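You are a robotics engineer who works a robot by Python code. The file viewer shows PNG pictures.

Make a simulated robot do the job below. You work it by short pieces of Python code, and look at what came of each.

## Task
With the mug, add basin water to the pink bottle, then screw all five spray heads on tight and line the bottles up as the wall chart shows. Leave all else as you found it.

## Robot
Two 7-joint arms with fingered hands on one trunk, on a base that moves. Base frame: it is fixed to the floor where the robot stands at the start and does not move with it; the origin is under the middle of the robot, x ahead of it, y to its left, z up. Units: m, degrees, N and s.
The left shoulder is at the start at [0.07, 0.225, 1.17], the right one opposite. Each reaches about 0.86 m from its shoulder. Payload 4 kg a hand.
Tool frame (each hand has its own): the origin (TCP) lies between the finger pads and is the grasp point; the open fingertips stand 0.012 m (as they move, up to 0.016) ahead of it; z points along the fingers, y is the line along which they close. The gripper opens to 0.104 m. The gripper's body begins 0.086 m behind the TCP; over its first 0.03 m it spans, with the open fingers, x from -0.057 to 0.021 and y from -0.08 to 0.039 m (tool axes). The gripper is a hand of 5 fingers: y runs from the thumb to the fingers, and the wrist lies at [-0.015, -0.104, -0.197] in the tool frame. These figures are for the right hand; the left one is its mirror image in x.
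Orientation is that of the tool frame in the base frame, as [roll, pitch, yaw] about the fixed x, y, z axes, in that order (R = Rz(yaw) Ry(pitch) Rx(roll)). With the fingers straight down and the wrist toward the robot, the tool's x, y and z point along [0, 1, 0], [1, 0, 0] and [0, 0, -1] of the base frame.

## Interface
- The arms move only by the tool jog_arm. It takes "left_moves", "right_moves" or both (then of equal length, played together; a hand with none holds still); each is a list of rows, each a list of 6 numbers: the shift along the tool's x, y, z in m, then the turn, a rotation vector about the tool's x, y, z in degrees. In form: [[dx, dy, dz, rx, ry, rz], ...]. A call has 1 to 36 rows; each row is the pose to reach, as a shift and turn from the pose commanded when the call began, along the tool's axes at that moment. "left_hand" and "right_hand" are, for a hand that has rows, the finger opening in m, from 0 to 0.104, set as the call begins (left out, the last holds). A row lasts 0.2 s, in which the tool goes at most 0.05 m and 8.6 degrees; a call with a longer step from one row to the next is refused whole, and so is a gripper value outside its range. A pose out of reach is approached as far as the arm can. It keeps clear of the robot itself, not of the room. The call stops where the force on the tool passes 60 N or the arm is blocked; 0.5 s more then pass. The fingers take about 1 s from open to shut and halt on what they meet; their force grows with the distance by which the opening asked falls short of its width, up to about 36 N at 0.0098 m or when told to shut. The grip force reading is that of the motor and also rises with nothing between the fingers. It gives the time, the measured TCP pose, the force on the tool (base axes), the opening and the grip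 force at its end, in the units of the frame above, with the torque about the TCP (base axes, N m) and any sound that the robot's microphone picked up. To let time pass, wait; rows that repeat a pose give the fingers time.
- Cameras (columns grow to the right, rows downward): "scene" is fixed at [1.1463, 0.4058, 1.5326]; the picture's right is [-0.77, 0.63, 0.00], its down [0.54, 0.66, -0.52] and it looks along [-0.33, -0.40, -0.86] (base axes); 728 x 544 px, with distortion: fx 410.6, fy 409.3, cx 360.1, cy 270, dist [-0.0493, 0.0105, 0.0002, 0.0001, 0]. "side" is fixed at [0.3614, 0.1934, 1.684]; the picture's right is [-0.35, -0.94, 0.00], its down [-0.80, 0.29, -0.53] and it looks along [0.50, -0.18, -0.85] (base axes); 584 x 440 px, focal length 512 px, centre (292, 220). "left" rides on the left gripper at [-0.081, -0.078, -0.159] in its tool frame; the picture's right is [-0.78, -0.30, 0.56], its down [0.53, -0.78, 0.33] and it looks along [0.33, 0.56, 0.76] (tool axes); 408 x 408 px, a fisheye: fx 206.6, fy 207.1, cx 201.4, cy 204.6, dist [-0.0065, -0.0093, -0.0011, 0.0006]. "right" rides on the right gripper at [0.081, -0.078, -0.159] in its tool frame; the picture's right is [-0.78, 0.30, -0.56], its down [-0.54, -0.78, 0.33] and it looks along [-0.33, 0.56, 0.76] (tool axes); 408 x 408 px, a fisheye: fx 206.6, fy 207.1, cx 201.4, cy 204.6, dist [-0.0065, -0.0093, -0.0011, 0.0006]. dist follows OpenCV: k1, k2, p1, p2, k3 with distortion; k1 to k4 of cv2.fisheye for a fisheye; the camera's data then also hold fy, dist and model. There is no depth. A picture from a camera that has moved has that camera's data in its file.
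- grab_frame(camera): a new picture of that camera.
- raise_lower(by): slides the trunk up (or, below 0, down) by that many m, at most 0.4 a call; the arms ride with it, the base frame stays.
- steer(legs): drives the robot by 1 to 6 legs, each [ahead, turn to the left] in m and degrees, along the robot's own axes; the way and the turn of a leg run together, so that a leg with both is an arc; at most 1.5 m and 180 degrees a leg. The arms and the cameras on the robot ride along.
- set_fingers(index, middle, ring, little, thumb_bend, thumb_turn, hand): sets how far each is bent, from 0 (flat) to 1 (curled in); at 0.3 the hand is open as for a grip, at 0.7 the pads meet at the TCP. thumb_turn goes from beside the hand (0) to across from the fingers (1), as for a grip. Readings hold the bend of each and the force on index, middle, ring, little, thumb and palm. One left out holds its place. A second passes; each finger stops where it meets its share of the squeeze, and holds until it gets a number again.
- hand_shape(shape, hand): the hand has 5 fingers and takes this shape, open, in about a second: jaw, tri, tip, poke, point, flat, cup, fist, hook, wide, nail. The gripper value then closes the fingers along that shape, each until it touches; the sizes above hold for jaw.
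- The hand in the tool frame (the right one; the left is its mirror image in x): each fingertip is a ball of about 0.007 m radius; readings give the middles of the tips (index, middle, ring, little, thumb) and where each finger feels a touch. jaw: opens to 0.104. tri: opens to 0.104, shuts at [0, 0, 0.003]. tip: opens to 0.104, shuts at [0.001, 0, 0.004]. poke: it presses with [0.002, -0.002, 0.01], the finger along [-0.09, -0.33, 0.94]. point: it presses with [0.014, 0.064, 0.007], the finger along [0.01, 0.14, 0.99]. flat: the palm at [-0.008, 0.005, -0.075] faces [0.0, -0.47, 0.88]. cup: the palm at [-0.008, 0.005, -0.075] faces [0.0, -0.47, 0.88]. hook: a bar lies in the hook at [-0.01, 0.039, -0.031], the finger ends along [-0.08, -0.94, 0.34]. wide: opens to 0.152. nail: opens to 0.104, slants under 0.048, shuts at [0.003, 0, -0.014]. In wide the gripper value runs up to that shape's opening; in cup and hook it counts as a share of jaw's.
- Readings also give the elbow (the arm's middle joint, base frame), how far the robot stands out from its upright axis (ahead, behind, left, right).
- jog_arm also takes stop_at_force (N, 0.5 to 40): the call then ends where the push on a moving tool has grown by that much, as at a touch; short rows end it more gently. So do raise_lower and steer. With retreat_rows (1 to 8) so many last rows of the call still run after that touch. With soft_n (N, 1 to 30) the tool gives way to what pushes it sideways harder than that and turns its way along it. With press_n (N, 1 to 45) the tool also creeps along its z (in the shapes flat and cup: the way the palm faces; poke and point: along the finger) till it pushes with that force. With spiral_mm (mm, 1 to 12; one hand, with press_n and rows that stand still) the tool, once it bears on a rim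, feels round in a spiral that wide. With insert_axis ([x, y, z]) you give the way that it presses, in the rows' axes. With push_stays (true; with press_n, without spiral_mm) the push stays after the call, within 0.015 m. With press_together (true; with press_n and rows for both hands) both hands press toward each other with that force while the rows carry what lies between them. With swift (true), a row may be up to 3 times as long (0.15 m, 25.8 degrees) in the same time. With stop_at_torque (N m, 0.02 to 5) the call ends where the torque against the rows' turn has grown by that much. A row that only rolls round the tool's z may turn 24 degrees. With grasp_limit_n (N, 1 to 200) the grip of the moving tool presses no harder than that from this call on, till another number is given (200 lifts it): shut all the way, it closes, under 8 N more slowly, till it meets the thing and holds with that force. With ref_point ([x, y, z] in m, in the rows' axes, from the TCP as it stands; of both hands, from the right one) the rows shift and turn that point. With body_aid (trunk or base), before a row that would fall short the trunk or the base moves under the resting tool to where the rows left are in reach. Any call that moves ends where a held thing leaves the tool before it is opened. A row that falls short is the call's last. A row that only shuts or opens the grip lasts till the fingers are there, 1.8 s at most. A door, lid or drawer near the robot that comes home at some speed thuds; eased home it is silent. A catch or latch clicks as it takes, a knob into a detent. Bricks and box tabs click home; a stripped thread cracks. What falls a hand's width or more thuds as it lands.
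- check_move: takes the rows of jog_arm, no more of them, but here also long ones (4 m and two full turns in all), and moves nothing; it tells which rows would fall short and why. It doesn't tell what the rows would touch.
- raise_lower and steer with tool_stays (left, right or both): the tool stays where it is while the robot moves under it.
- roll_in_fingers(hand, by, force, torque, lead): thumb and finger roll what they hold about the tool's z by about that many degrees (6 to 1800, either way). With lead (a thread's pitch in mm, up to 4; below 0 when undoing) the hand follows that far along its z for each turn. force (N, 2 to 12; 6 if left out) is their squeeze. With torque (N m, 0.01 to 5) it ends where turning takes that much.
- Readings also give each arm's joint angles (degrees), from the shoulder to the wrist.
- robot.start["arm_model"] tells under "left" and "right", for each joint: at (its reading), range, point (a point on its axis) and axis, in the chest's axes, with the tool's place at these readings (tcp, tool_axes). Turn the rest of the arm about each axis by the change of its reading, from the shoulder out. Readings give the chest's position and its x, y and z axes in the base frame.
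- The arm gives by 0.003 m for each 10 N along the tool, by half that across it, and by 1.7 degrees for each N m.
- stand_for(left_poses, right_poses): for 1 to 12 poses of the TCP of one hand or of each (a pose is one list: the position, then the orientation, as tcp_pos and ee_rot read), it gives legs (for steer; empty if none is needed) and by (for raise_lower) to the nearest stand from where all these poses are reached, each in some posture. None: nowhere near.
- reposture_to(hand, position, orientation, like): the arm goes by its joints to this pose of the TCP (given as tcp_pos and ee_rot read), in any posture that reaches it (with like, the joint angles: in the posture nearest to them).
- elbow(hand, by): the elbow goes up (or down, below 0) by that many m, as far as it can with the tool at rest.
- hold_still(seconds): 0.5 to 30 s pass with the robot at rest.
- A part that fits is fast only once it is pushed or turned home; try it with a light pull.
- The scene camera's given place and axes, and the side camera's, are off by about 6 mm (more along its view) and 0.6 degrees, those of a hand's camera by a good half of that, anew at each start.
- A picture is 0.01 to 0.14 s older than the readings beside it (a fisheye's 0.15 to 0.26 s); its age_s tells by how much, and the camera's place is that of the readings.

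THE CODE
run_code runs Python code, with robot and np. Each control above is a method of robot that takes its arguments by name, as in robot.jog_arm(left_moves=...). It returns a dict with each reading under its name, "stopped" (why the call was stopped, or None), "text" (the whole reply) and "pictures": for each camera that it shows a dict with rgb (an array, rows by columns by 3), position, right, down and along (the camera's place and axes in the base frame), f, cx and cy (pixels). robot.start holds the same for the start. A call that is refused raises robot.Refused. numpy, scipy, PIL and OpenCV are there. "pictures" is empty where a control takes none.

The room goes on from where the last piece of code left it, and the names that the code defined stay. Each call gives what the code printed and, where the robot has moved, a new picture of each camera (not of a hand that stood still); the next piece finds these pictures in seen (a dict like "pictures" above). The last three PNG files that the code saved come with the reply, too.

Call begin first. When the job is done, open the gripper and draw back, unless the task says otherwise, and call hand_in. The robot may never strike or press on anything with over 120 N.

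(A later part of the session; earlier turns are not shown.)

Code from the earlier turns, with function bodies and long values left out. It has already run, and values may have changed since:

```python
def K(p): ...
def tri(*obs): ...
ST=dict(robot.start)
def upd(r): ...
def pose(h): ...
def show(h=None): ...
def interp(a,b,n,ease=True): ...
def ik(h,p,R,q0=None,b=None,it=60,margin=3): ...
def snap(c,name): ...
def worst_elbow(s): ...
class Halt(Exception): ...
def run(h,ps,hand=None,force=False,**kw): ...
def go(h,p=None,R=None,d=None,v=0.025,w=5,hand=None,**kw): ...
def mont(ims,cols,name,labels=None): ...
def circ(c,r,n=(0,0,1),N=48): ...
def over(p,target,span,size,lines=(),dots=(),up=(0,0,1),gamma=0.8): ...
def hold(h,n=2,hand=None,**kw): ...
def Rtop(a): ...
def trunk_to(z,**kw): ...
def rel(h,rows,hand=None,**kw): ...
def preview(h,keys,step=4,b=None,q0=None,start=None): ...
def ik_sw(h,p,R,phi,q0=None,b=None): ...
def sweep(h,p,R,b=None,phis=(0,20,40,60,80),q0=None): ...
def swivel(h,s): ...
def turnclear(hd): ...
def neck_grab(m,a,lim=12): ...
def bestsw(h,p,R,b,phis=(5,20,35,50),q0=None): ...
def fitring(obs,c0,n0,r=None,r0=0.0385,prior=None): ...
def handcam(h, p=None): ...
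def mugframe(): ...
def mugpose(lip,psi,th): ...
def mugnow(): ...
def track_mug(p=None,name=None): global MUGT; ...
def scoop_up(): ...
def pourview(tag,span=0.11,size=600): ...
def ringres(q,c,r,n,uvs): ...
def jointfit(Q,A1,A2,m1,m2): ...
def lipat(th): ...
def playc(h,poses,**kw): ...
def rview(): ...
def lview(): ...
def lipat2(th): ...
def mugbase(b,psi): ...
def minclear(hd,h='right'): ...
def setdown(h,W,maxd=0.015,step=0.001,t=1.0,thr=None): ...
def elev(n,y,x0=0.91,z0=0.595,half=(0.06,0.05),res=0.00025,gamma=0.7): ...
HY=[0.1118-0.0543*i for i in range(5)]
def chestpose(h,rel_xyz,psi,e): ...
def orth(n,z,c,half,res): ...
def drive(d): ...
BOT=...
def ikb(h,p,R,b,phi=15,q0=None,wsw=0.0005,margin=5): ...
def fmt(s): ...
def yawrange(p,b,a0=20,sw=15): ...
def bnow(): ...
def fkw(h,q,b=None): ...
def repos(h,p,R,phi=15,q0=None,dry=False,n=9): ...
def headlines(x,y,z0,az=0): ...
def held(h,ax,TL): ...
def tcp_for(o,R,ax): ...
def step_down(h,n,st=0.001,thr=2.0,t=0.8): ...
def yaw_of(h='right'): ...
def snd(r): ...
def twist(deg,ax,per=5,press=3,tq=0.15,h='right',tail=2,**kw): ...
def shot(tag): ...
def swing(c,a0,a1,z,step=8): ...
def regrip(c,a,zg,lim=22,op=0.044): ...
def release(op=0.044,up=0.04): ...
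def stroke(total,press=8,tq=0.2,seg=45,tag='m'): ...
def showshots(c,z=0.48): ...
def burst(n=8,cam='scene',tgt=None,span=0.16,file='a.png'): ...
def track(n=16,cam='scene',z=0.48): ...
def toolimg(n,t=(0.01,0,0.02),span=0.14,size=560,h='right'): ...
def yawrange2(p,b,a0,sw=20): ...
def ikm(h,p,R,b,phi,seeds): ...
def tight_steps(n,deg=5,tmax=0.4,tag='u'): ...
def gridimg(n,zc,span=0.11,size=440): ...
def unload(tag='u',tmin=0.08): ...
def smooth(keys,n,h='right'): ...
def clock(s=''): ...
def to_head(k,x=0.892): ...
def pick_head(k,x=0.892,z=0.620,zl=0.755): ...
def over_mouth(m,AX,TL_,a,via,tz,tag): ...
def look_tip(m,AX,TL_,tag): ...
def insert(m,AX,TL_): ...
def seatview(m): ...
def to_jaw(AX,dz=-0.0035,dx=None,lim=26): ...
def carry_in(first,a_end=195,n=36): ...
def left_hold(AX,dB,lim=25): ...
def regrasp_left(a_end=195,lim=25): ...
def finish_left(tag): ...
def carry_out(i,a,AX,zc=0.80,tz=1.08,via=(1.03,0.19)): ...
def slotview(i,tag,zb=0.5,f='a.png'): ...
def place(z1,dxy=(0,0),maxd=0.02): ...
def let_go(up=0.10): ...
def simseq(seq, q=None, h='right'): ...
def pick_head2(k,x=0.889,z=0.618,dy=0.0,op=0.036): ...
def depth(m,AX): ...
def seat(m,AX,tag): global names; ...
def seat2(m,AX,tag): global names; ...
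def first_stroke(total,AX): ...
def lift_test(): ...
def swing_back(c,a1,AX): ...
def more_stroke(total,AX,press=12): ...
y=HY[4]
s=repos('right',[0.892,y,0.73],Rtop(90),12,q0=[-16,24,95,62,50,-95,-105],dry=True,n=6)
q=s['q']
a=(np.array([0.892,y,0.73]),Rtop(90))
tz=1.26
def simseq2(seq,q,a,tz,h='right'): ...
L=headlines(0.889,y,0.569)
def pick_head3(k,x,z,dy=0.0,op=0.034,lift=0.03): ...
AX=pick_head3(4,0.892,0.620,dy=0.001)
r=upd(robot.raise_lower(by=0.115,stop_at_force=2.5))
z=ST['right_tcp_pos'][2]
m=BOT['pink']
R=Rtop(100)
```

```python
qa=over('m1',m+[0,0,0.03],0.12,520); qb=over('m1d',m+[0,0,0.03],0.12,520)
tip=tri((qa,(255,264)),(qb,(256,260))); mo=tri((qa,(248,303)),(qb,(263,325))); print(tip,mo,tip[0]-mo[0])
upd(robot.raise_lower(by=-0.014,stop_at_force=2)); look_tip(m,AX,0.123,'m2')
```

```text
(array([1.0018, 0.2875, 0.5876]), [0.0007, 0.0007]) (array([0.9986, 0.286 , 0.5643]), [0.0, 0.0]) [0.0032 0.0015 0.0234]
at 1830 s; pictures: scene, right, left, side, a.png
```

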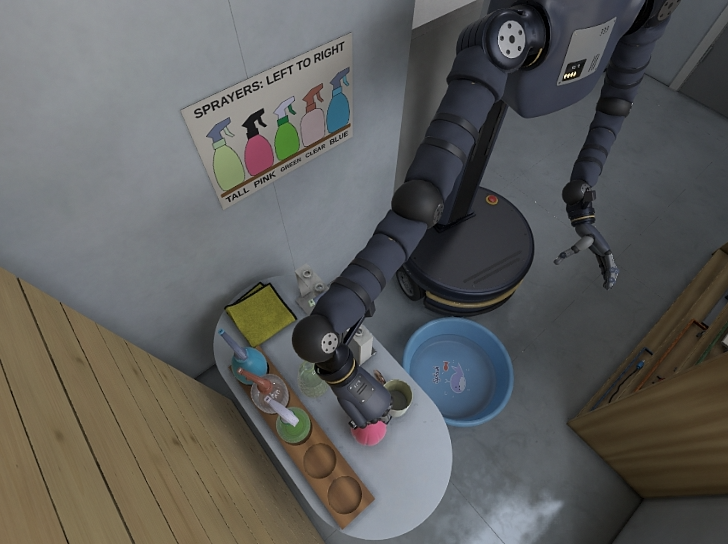

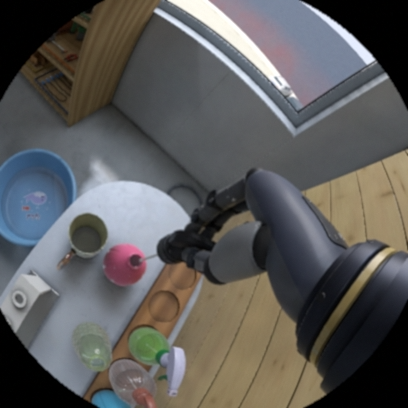

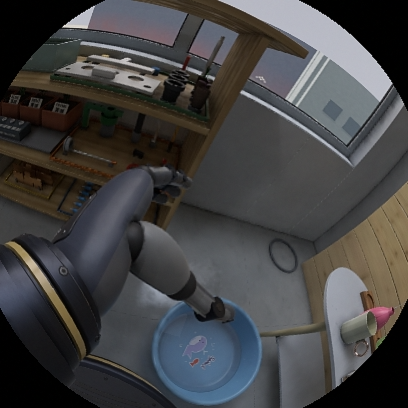

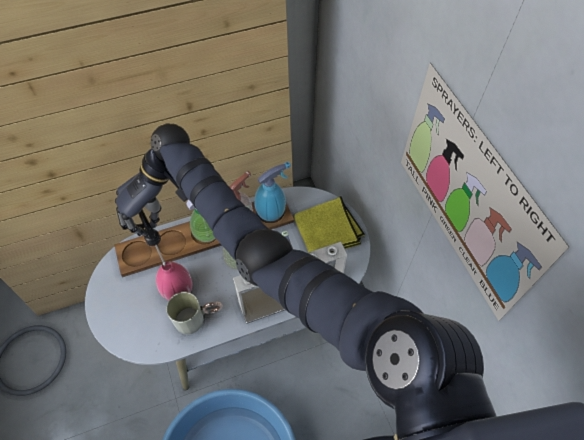

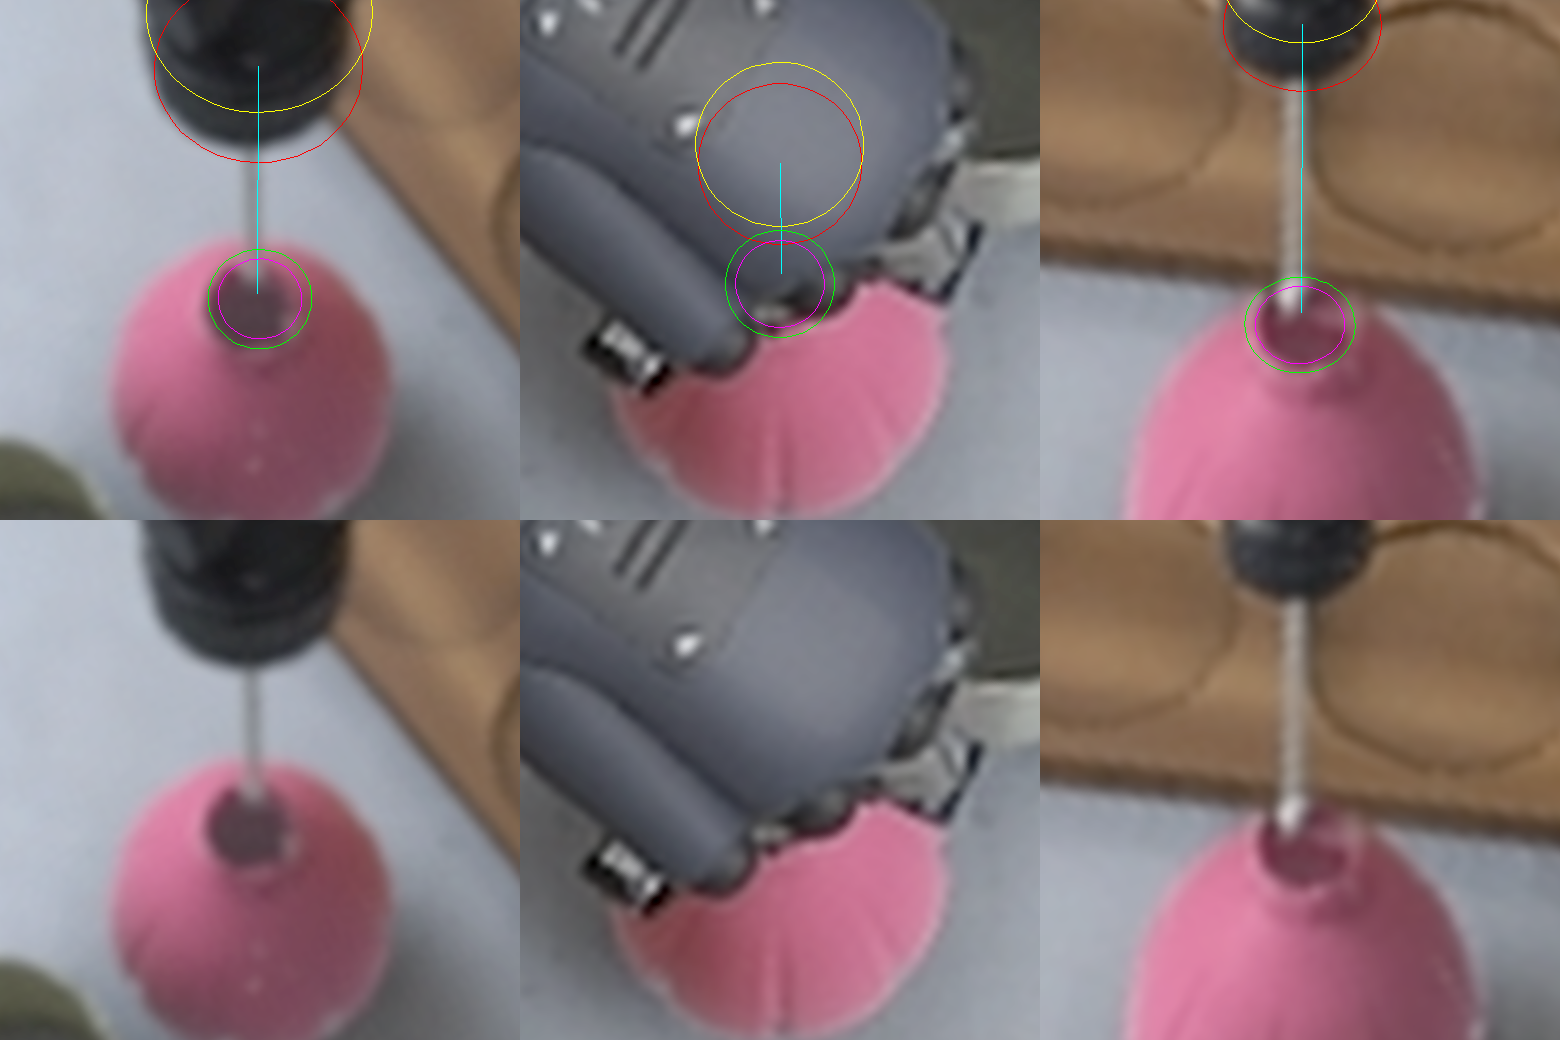

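```python
print(pose('right'), m, AX, BOT)
```

```text
crop (p, box, sc, name)
camR (p)
K (p)
ray (p, uv)
proj (p, X)
tri (*obs)
onz (p, uv, z)
sb (x, y)
sc (x, y)
ortho (p, z, xr, yr, res, name=None, grid=0.1)
fk (hand, q, full=False)
least_squares (fun, x0, jac='2-point', bounds=(-inf, inf), method='trf', ftol=1e-08, xtol=1e-08, gtol=1e-08, x_scale=None, loss='linear', f_scale=1.0, diff_step=None, tr_solver=None, tr_options=None, jac_sparsity=None, max_nfev=None, verbose=0, args=(), kwargs=None, callback=None, workers=None)
fitcircle (obs, x0)
la (x, y)
s2 (x, y)
upd (r)
pose (h)
show (h=None)
mkR (z, y)
Rax (ax, deg)
eul (R)
torows (h, poses, start=None)
interp (a, b, n, ease=True)
nsteps (a, b, v=0.025, w=5)
play (h, poses, hand=None, **kw)
move (h, p=None, R=None, d=None, v=0.025, w=5, hand=None, **kw)
chk (h, *targets)
grab (c)
chestT (b=None)
_rot (a, t)
fkj (h, q)
ik (h, p, R, q0=None, b=None, it=60, margin=3)
ikpath (h, poses, q0=None, b=None, verbose=True)
big (p, name, sc=2.5, box=None)
wallclear (pt)
go (h, p=None, R=None, d=None, v=0.025, w=5, hand=None, **kw)
snap (c, name)
virt (p, target, span, size=900, up=(0, 0, 1), name=None, gamma=1.0)
tosrc (q, uv)
worst_elbow (s)
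jmargin (h, q)
run (h, ps, hand=None, force=False, **kw)
plane (p, c, eu, ev, half, res)
mont (ims, cols, name, labels=None)
tiles (F, names, span, size, name, gamma=0.8)
cal (p, x=None, c=None)
BA (OBS, extra=None)
extra (C, X, fs)
circ (c, r, n=(0, 0, 1), N=48)
over (p, target, span, size, lines=(), dots=(), up=(0, 0, 1), gamma=0.8)
hold (h, n=2, hand=None, **kw)
Rside (h, psi, e)
Rtop (a)
turn_to (hd, **kw)
trunk_to (z, **kw)
weigh (h, t=6)
rel (h, rows, hand=None, **kw)
toolview (h, name, t=(0, 0, 0.03), span=0.14, size=400, up=(0, 0, -1), lines=(), dots=())
wavg (h, n=12, t=0.6)
chain (h, keys, v=0.025, w=5, start=None)
preview (h, keys, step=4, b=None, q0=None, start=None)
swivel (h, s)
ik_sw (h, p, R, phi, q0=None, b=None)
sweep (h, p, R, b=None, phis=(0, 20, 40, 60, 80), q0=None)
turnclear (hd)
neck_grab (m, a, lim=12)
setdown (h, W, maxd=0.015, step=0.001, t=1.0, thr=None)
bestsw (h, p, R, b, phis=(5, 20, 35, 50), q0=None)
fitring (obs, c0, n0, r=None, r0=0.0385, prior=None)
handcam (h, p=None)
map_coordinates (input, coordinates, output=None, order=3, mode='constant', cval=0.0, prefilter=True)
gaussian_filter (input, sigma, order=0, output=None, mode='reflect', cval=0.0, truncate=4.0, *, radius=None, axes=None)
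track_mug (p=None, name=None)
mugframe ()
mugpose (lip, psi, th)
mugnow ()
scoop_up ()
pourview (tag, span=0.11, size=600)
ringres (q, c, r, n, uvs)
jointfit (Q, A1, A2, m1, m2)
lipat (th)
lipat2 (th)
playc (h, poses, **kw)
rview ()
lview ()
mugbase (b, psi)
minclear (hd, h='right')
elev (n, y, x0=0.91, z0=0.595, half=(0.06, 0.05), res=0.00025, gamma=0.7)
chestpose (h, rel_xyz, psi, e)
orth (n, z, c, half, res)
drive (d)
yawrange (p, b, a0=20, sw=15)
ikb (h, p, R, b, phi=15, q0=None, wsw=0.0005, margin=5)
fmt (s)
bnow ()
fkw (h, q, b=None)
repos (h, p, R, phi=15, q0=None, dry=False, n=9)
headlines (x, y, z0, az=0)
held (h, ax, TL)
tcp_for (o, R, ax)
step_down (h, n, st=0.001, thr=2.0, t=0.8)
yaw_of (h='right')
snd (r)
twist (deg, ax, per=5, press=3, tq=0.15, h='right', tail=2, **kw)
shot (tag)
swing (c, a0, a1, z, step=8)
regrip (c, a, zg, lim=22, op=0.044)
release (op=0.044, up=0.04)
stroke (total, press=8, tq=0.2, seg=45, tag='m')
showshots (c, z=0.48)
burst (n=8, cam='scene', tgt=None, span=0.16, file='a.png')
track (n=16, cam='scene', z=0.48)
toolimg (n, t=(0.01, 0, 0.02), span=0.14, size=560, h='right')
yawrange2 (p, b, a0, sw=20)
ikm (h, p, R, b, phi, seeds)
carry_in (first, a_end=195, n=36)
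tight_steps (n, deg=5, tmax=0.4, tag='u')
gridimg (n, zc, span=0.11, size=440)
unload (tag='u', tmin=0.08)
smooth (keys, n, h='right')
clock (s='')
to_head (k, x=0.892)
pick_head (k, x=0.892, z=0.62, zl=0.755)
over_mouth (m, AX, TL_, a, via, tz, tag)
look_tip (m, AX, TL_, tag)
insert (m, AX, TL_)
seatview (m)
to_jaw (AX, dz=-0.0035, dx=None, lim=26)
left_hold (AX, dB, lim=25)
regrasp_left (a_end=195, lim=25)
finish_left (tag)
carry_out (i, a, AX, zc=0.8, tz=1.08, via=(1.03, 0.19))
slotview (i, tag, zb=0.5, f='a.png')
place (z1, dxy=(0, 0), maxd=0.02)
let_go (up=0.1)
simseq (seq, q=None, h='right')
pick_head2 (k, x=0.889, z=0.618, dy=0.0, op=0.036)
depth (m, AX)
seat (m, AX, tag)
first_stroke (total, AX)
lift_test ()
swing_back (c, a1, AX)
more_stroke (total, AX, press=12)
simseq2 (seq, q, a, tz, h='right')
pick_head3 (k, x, z, dy=0.0, op=0.034, lift=0.03)
(array([1.0064, 0.2887, 0.7346]), array([[-0.9848, -0.1736, -0.0037],
       [-0.1736,  0.9848,  0.0011],
       [ 0.0035,  0.0017, -1.    ]])) [1.0033 0.2874 0.556 ] [ 0.0039 -0.0013  0.048 ] {'blue': array([1.0317, 0.1906, 0.553 ]), 'pink': array([1.0033, 0.2874, 0.556 ]), 'clear': array([1.0182, 0.3711, 0.5426]), 'tall': array([1.0379, 0.1043, 0.5781]), 'green': array([1.0432, 0.0138, 0.5446])}
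at 1830 s; pictures: none, as the robot has not moved
```

```python
def look_tip(m,AX,TL_,tag):
    snap('right',tag); snap('scene',tag+'s'); snap('side',tag+'d')
    L,o,tip=held('right',AX,TL_); L+=[circ(m,0.013),circ(m,0.0105)]
    mont([over(n,m+[0,0,0.03],0.12,520,L)['img'] for n in(tag,tag+'s',tag+'d')]+[over(n,m+[0,0,0.03],0.12,520)['img'] for n in(tag,tag+'s',tag+'d')],3,tag+'.png')
go('right',d=[-0.003,-0.002,-0.004],v=0.003)
look_tip(m,AX,0.123,'pk5'); print(depth(m,AX))
```

```text
0.12693293641530556
at 1834 s; pictures: scene, right, side, pk5.png
```

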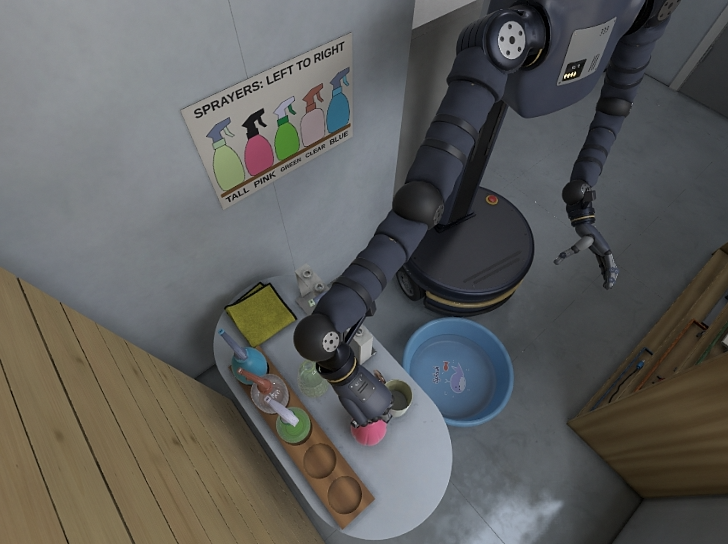

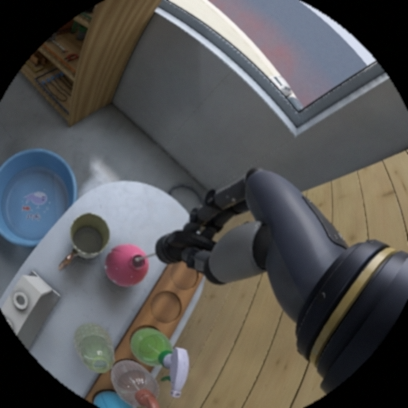

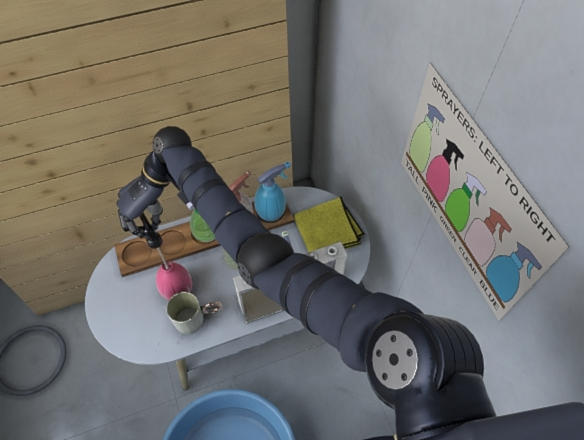

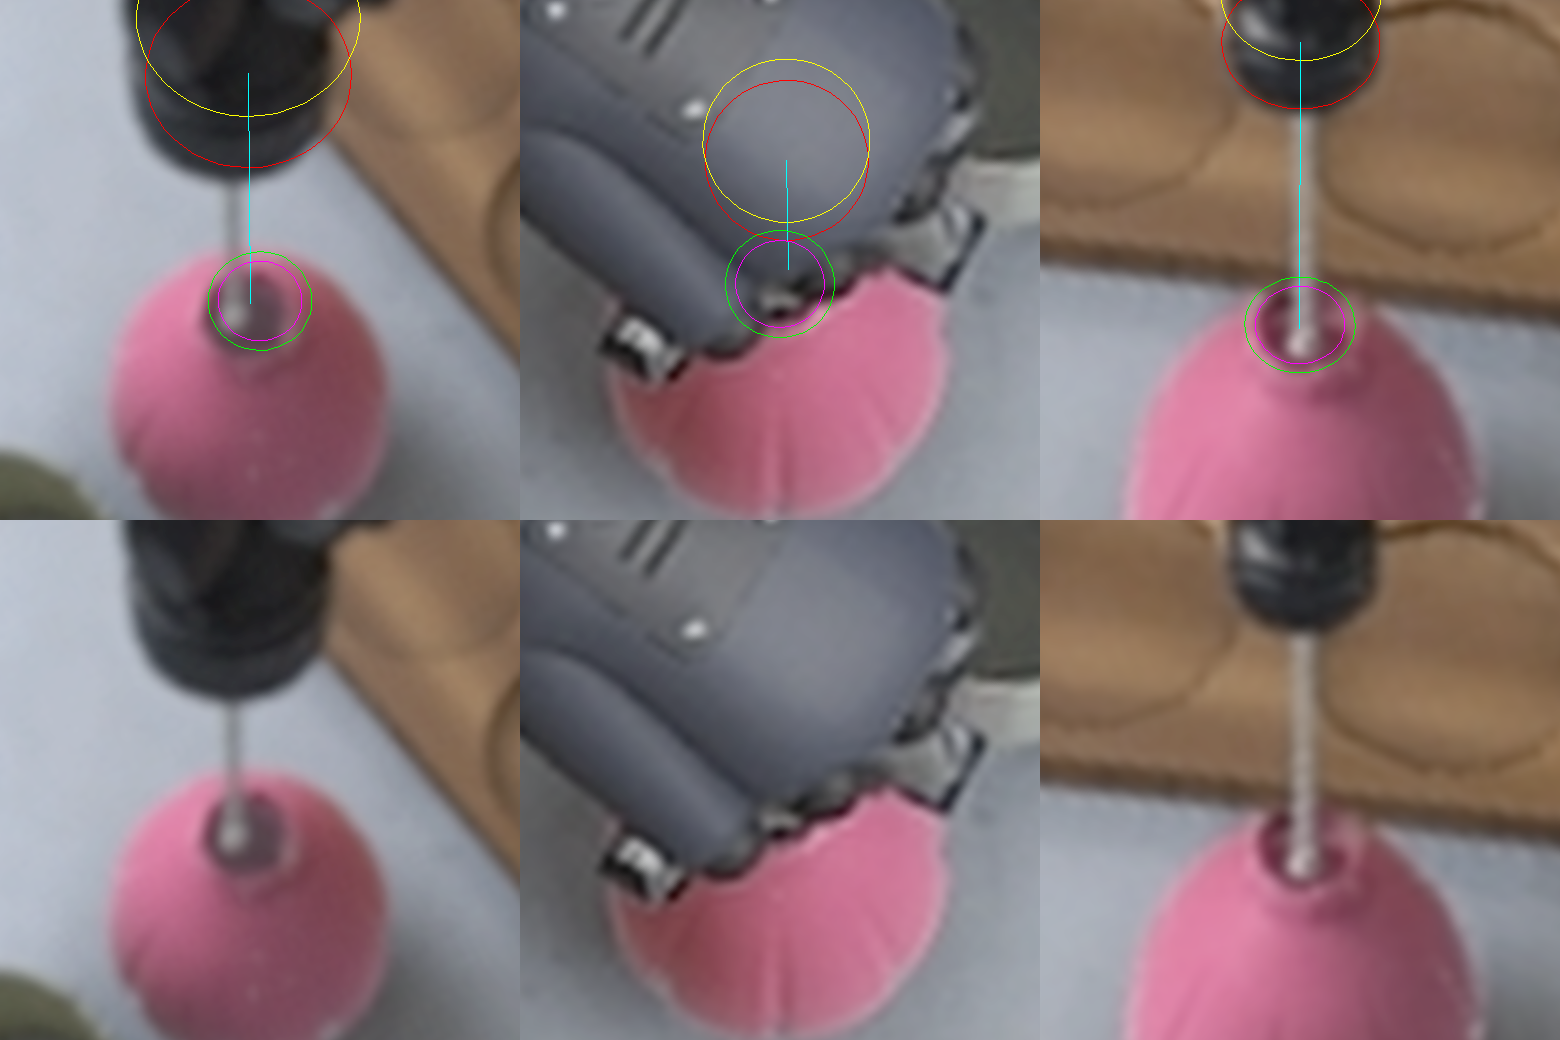

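```python
r=upd(robot.raise_lower(by=-0.03,stop_at_force=2)); print(r['stopped'],depth(m,AX))
if not r['stopped']:
    go('right',d=[0.002,0.0,0],v=0.003)
    r=upd(robot.raise_lower(by=-(depth(m,AX)-0.012),stop_at_force=2)); print(r['stopped'],depth(m,AX))
look_tip(m,AX,0.123,'pk6'); show('right')
```

```text
None 0.09653494247223182
None 0.011727978650521442
right pos [1.005, 0.2883, 0.6157] rot [179.9, -0.1, -170.0] F [1.3, 0.1, 0.2] M [0.0, -0.01, 0.02] w 0.0072 gf 12.0 
   q [40.2, 45.6, 50.8, 35.6, 27.8, -88.7, -83.5] elbow [0.7419, 0.1012, 0.8194] ff [7.7, 3.9, 0.1, 0.0, 11.7, 0.0]
t 1846.8 base [0.2389, -0.033, 79.8] chest [0.2384, -0.0364, 0.9803] out [0.508, 0.27, 0.401, 0.804] stopped None
at 1847 s; pictures: scene, right, left, side, pk6.png
```

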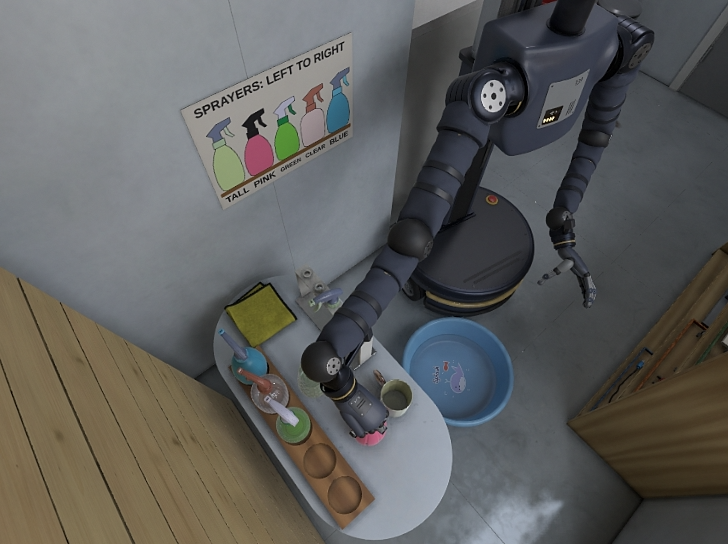

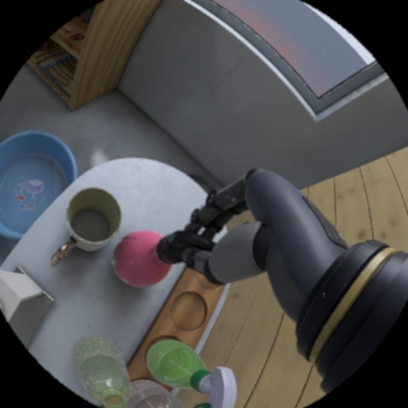

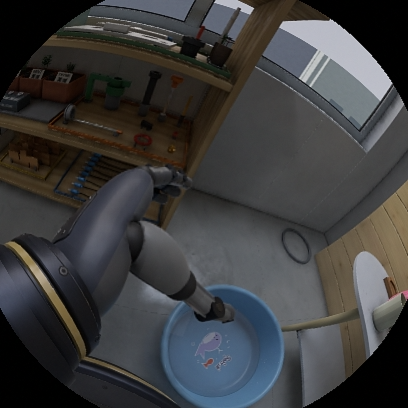

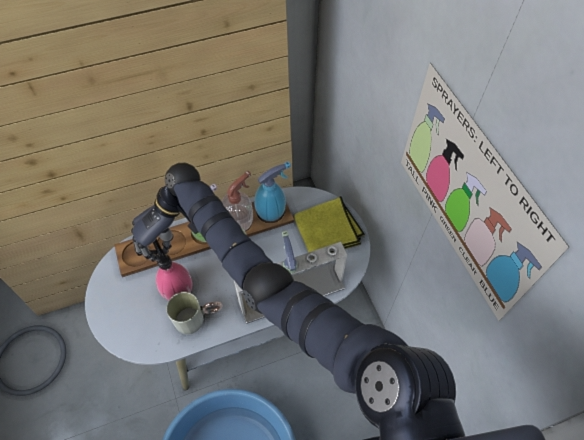

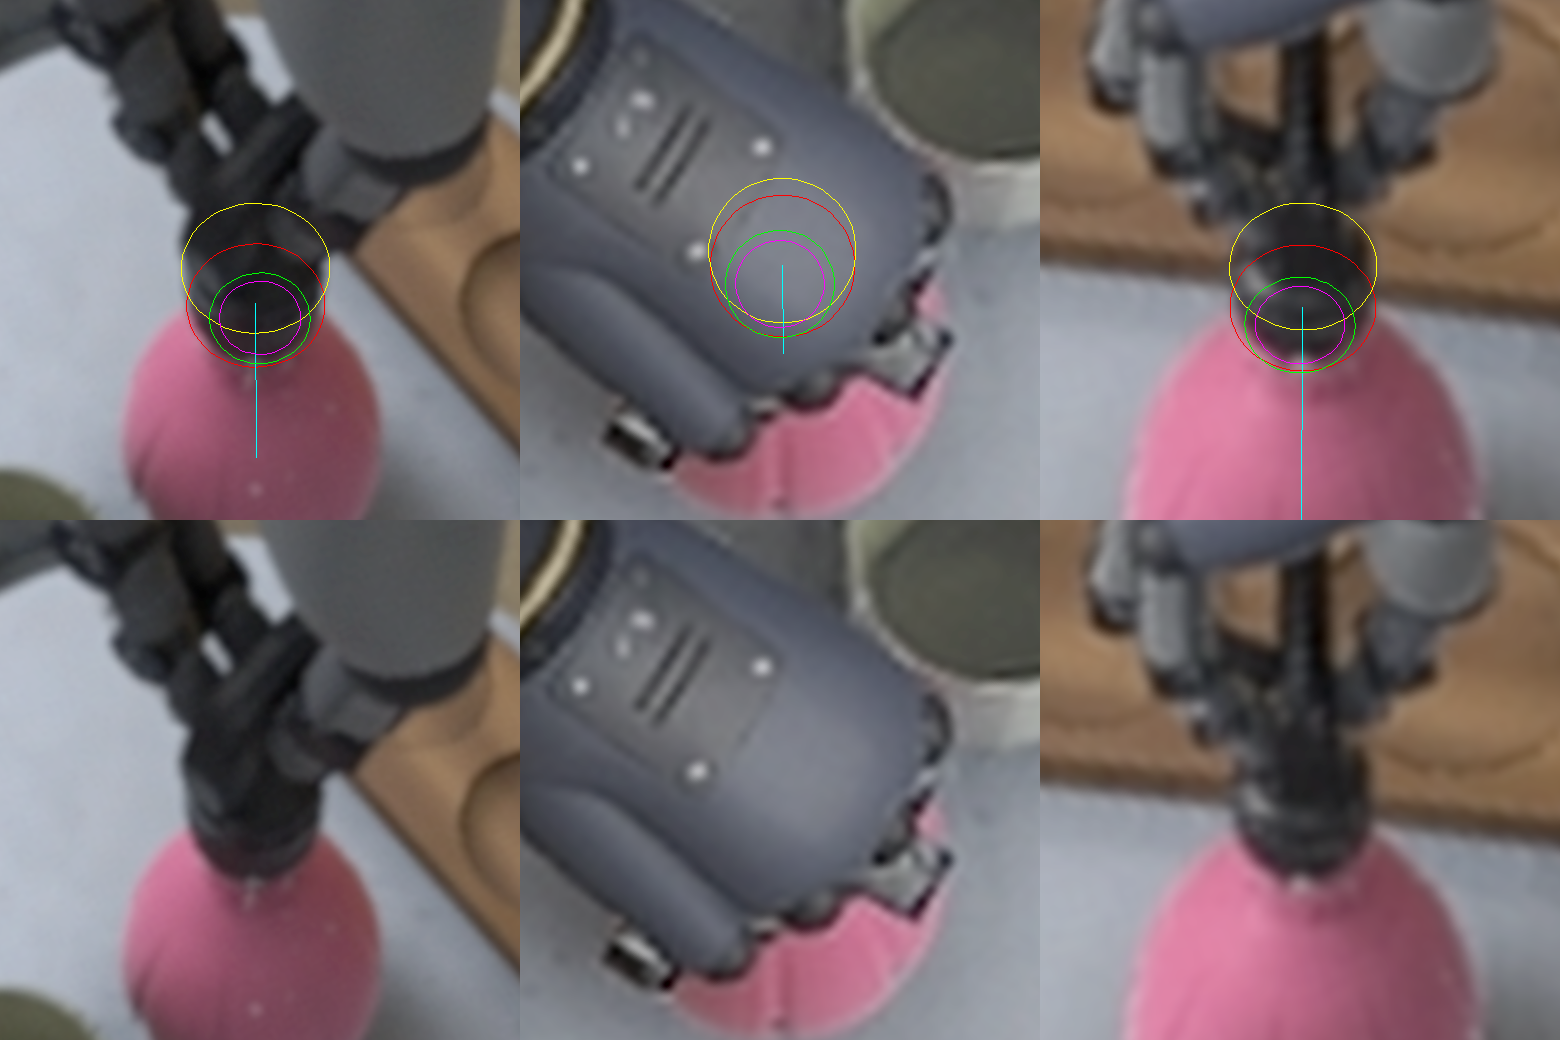

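```python
r=upd(robot.raise_lower(by=-(depth(m,AX)-0.005),stop_at_force=2)); print(r['stopped'],depth(m,AX))
seat2(m,AX,'pk7'); show('right')
```

```text
None 0.006234942472231775
depth 0.0062
depth 0.0003 [0.12, 0.07, 0.34]
yaw 80.3 axis [1.0007 0.2857 0.5496] F [-0.24, -0.22, 0.06] M [-0.02, 0.0, 0.0] w 0.0071 [7.9, 3.8, 0.1, 0.0, 12.3, 0.0] q [32, 37, 57, 52, 23, -83, -65] {}
yaw 100.0 axis [1.0021 0.2865 0.5505] F [0.06, 0.23, 2.34] M [0.0, 0.01, -0.05] w 0.0073 [9.3, 3.3, 0.0, 0.1, 12.5, 0.0] q [40, 46, 50, 32, 28, -86, -85] {}
depth -0.0055
right pos [1.0057, 0.2886, 0.5985] rot [-179.8, -0.1, -170.0] F [-0.3, 0.0, 2.7] M [0.0, 0.01, -0.05] w 0.0073 gf 12.1 
   q [40.0, 46.0, 50.3, 32.2, 28.5, -85.8, -85.0] elbow [0.7447, 0.0989, 0.8165] ff [9.3, 3.3, 0.0, 0.1, 12.5, 0.0]
t 1856.3 base [0.2389, -0.033, 79.8] chest [0.238, -0.0344, 0.9758] out [0.507, 0.27, 0.4, 0.803] stopped None
at 1856 s; pictures: scene, right, left, side, pk7.png
```

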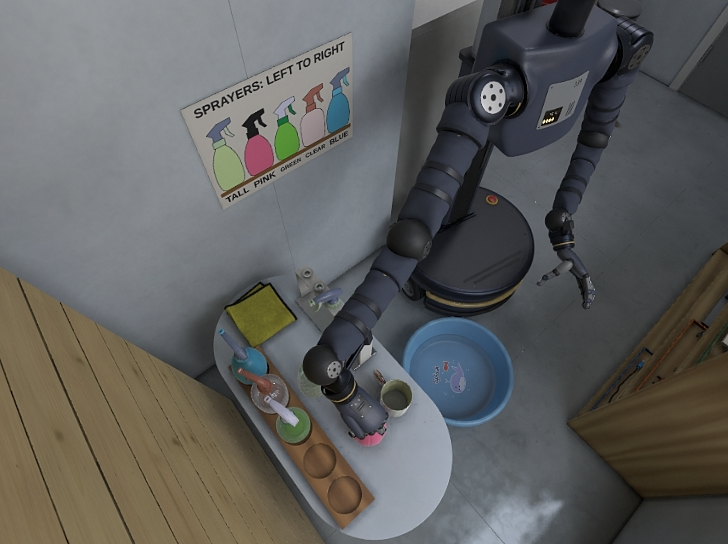

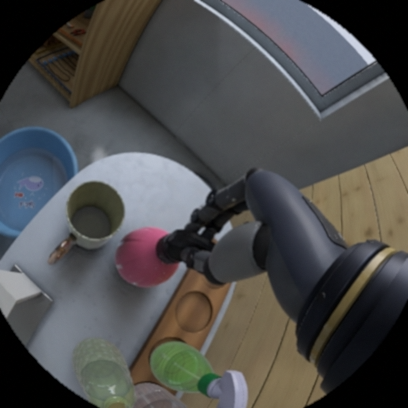

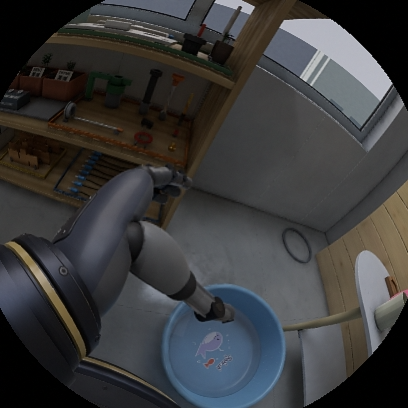

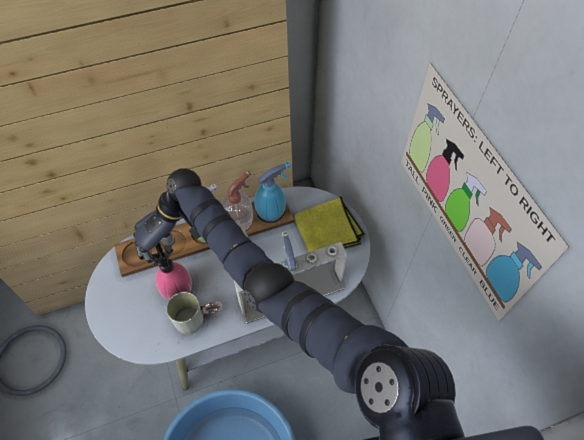

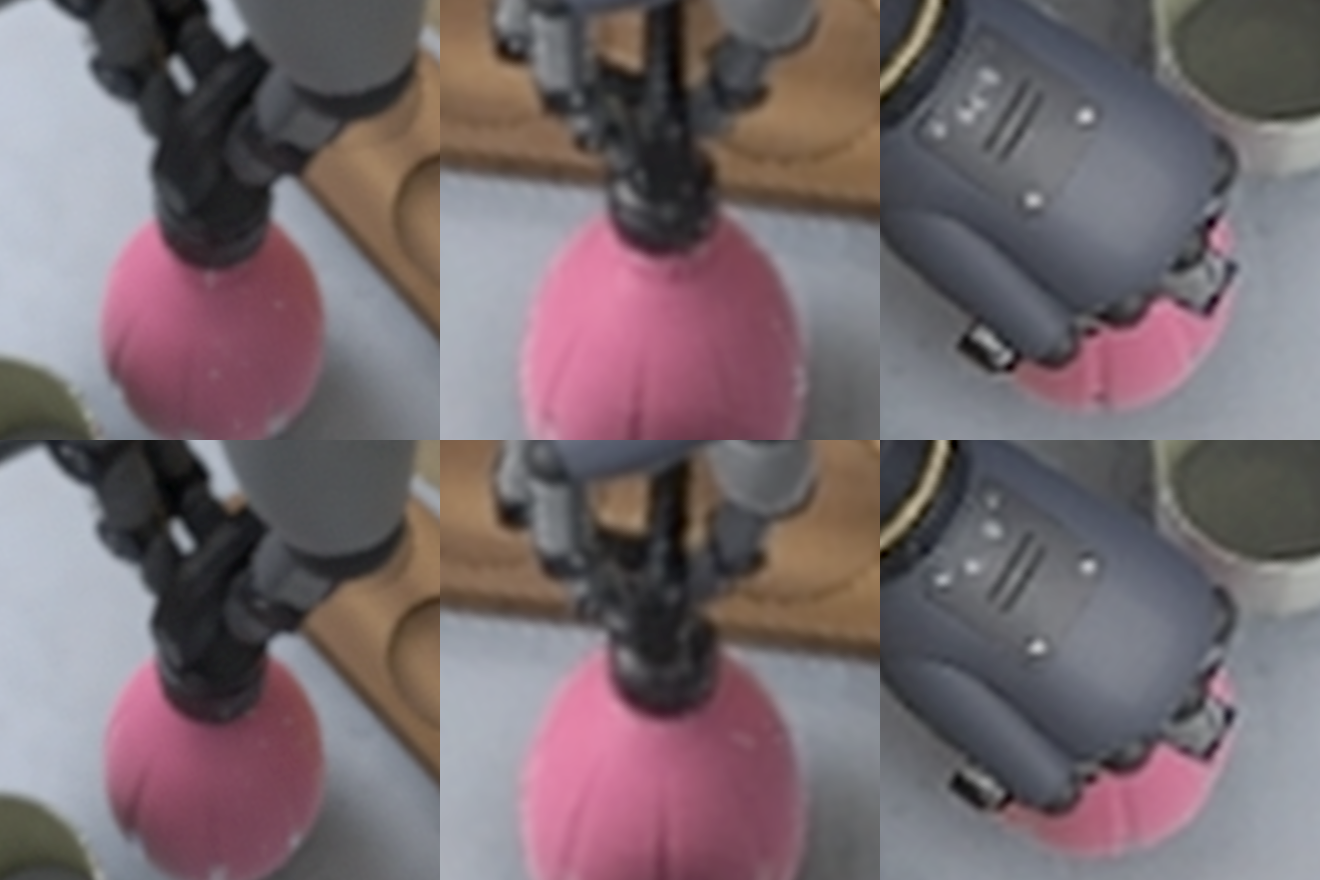

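```python
print(yawrange(m+[0,0,0.043],bnow(),20))
first_stroke(160,AX); print(depth(m,AX))
names=[]; shot('pk8')
f=lift_test(); shot('pk9')
mont([over(n+s,m+[0,0,-0.03],0.2,440)['img'] for n in names for s in('','d','s')],3,'pk9.png')
```

```text
[(110, [47, 55, 17, 14, 56, -82, -95], 0.41), (-65, [55, 34, 31, 25, -45, -94, 102], 0.51)]
yaw 20.1 axis [1.0019 0.2864 0.5481] F [-1.6, 0.3, 8.0] M [0.04, 0.07, 0.02] w 0.0062 [13.8, 6.3, 0.0, 0.0, 22.7, 0.0] q [32, 19, 58, 75, -16, -70, -4] {}
yaw -59.9 axis [1.0022 0.2868 0.5471] F [0.1, 1.9, 6.8] M [0.05, -0.03, 0.02] w 0.0066 [12.9, 7.8, 0.1, 0.0, 21.9, 0.1] q [55, 25, 55, 36, -69, -88, 90] {}
-0.00887202134947862
lift [ 0.05 -0.37 -3.68] [0.9987, 0.2842, 0.599]
at 1870 s; pictures: scene, right, side, pk9.png
```

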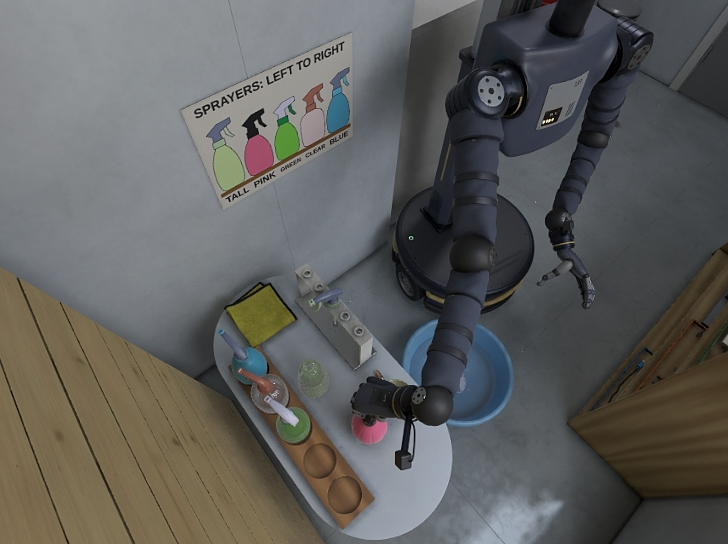

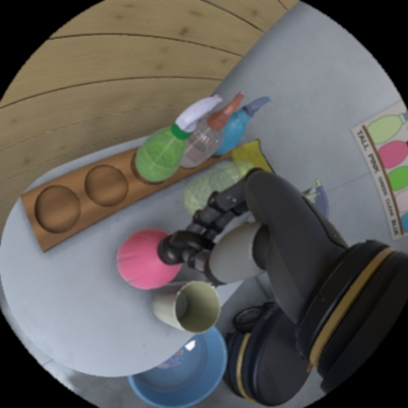

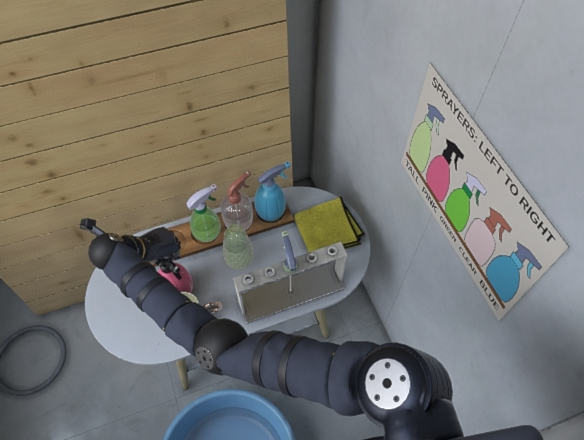

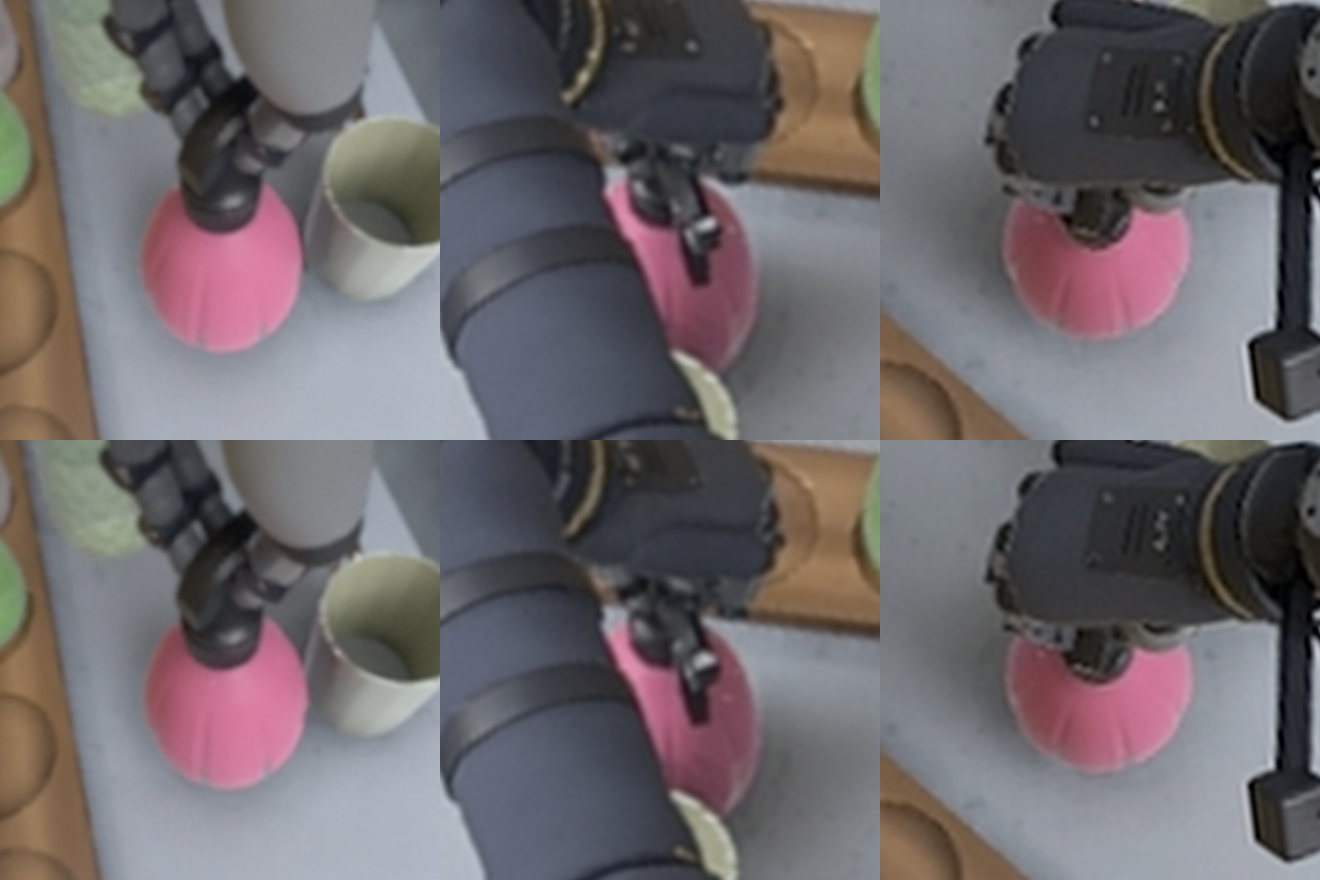

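```python
c=np.array([1.012,0.325]); print(yawrange(np.r_[c,0.598],bnow(),20)); print(yawrange(np.r_[1.0,0.35,0.598],bnow(),20)); print(yawrange(np.r_[0.985,0.365,0.598],bnow(),20))
```

```text
[(95, [42, 51, 21, 25, 53, -74, -76], 0.41), (-50, [58, 34, 23, 21, -40, -86, 94], 0.52)]
[(95, [43, 49, 19, 26, 53, -73, -73], 0.42), (-45, [58, 32, 20, 22, -39, -85, 92], 0.52)]
[(100, [46, 48, 16, 23, 53, -74, -77], 0.44), (-45, [58, 30, 19, 22, -39, -86, 93], 0.53)]
at 1870 s; pictures: none, as the robot has not moved
```

```python
c=np.array([1.012,0.318])
swing_back(c,95,AX); names=[]; shot('pk10'); print(depth(m,AX))
r=more_stroke(144,AX); shot('pk11'); print(depth(m,AX))
mont([over(n+s,[c[0],c[1],0.52],0.2,440)['img'] for n in names for s in('','d','s')],3,'pk11.png')
```

```text
down after 1 [0.67 0.24 1.86] [1.0153, 0.3201, 0.596]
-0.007984418767944867
yaw 47.1 axis [1.0135 0.3191 0.5474] F [1.9, 0.0, 7.3] M [0.01, 0.02, 0.02] w 0.0054 [12.0, 10.8, 0.1, 0.1, 21.6, 0.0] q [33, 28, 54, 63, 5, -70, -30] {}
yaw -0.8 axis [1.0115 0.3184 0.547 ] F [1.7, -0.3, 8.9] M [0.03, -0.01, 0.02] w 0.0057 [12.7, 9.3, 0.1, 0.0, 20.6, 0.0] q [40, 19, 53, 65, -36, -68, 25] {}
yaw -48.8 axis [1.0125 0.3181 0.5455] F [-0.1, -0.4, 7.3] M [0.03, -0.03, 0.06] w 0.0057 [12.7, 9.3, 0.1, 0.1, 21.2, 0.1] q [56, 27, 49, 31, -64, -82, 85] {}
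-0.01053358925789194
at 1888 s; pictures: scene, right, side, pk11.png
```

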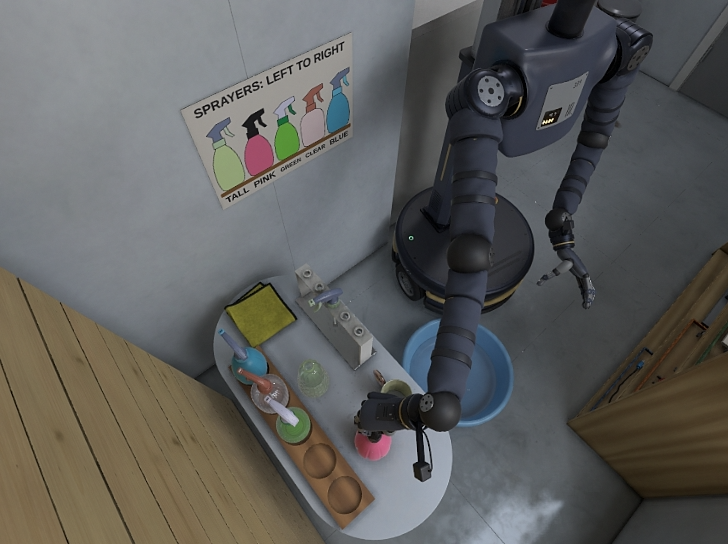

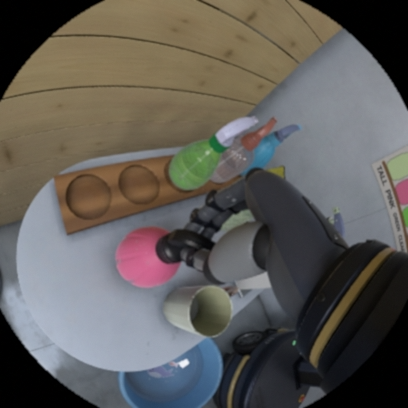

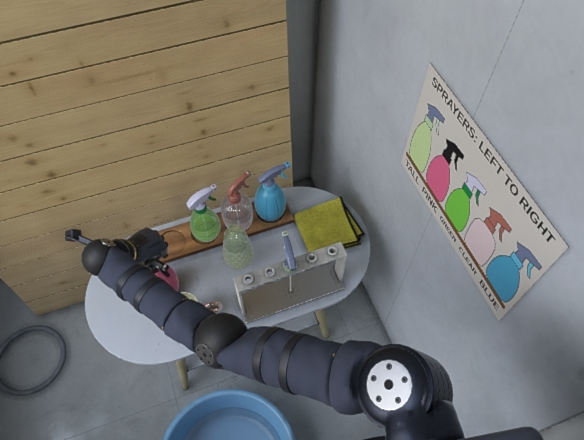

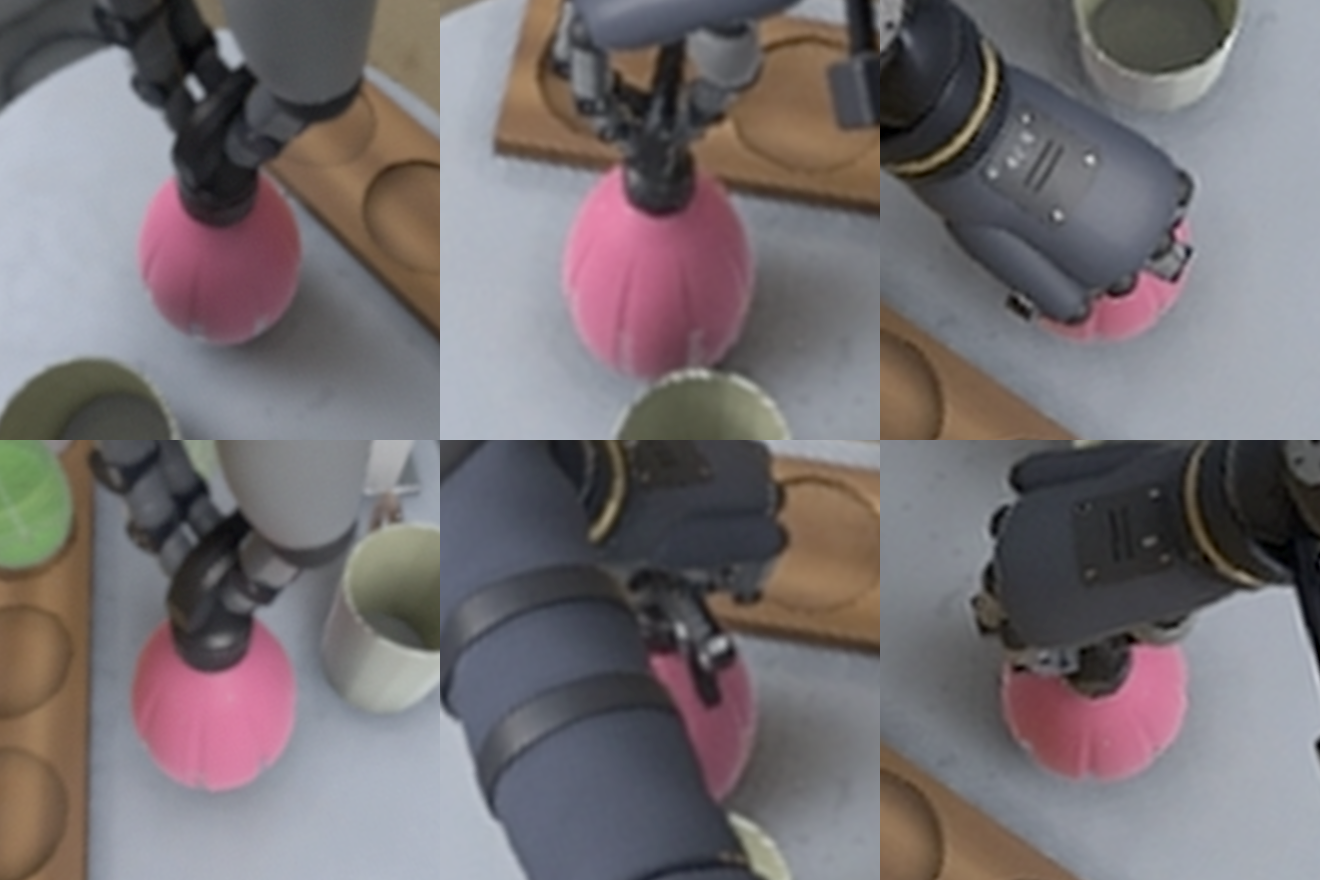

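```python
lift_test(); rel('right',[[0,0,-0.001*(i+1),0,0,0] for i in range(2)])
swing_back(c,95,AX); names=[]; shot('pk12'); print(depth(m,AX))
r=more_stroke(87,AX); shot('pk13'); print(depth(m,AX))
mont([over(n+s,[c[0],c[1],0.52],0.2,440)['img'] for n in names for s in('','d','s')],3,'pk13.png')
```

```text
lift [ 0.25 -0.38 -4.18] [1.0103, 0.3154, 0.5973]
down after 2 [ 0.4  -0.48 -0.29] [1.017, 0.3189, 0.5943]
-0.009672021349478532
yaw 65.6 axis [1.0143 0.3175 0.5474] F [1.2, -0.6, 8.9] M [0.01, 0.01, 0.05] w 0.0054 [10.5, 10.0, 0.0, 0.1, 21.7, 0.0] q [33, 35, 51, 53, 20, -73, -48] {}
yaw 36.7 axis [1.0151 0.3178 0.5461] F [1.1, -2.0, 6.6] M [0.0, 0.01, 0.04] w 0.0054 [10.4, 10.2, 0.0, 0.0, 21.4, 0.1] q [32, 27, 52, 64, 0, -68, -16] {}
yaw 8.1 axis [1.0135 0.3173 0.5455] F [-0.4, -1.7, 7.1] M [0.0, 0.01, 0.02] w 0.0054 [10.6, 10.5, 0.0, 0.1, 20.8, 0.1] q [36, 21, 51, 66, -26, -68, 17] {}
-0.010467063584694403
at 1908 s; pictures: scene, right, side, pk13.png
```

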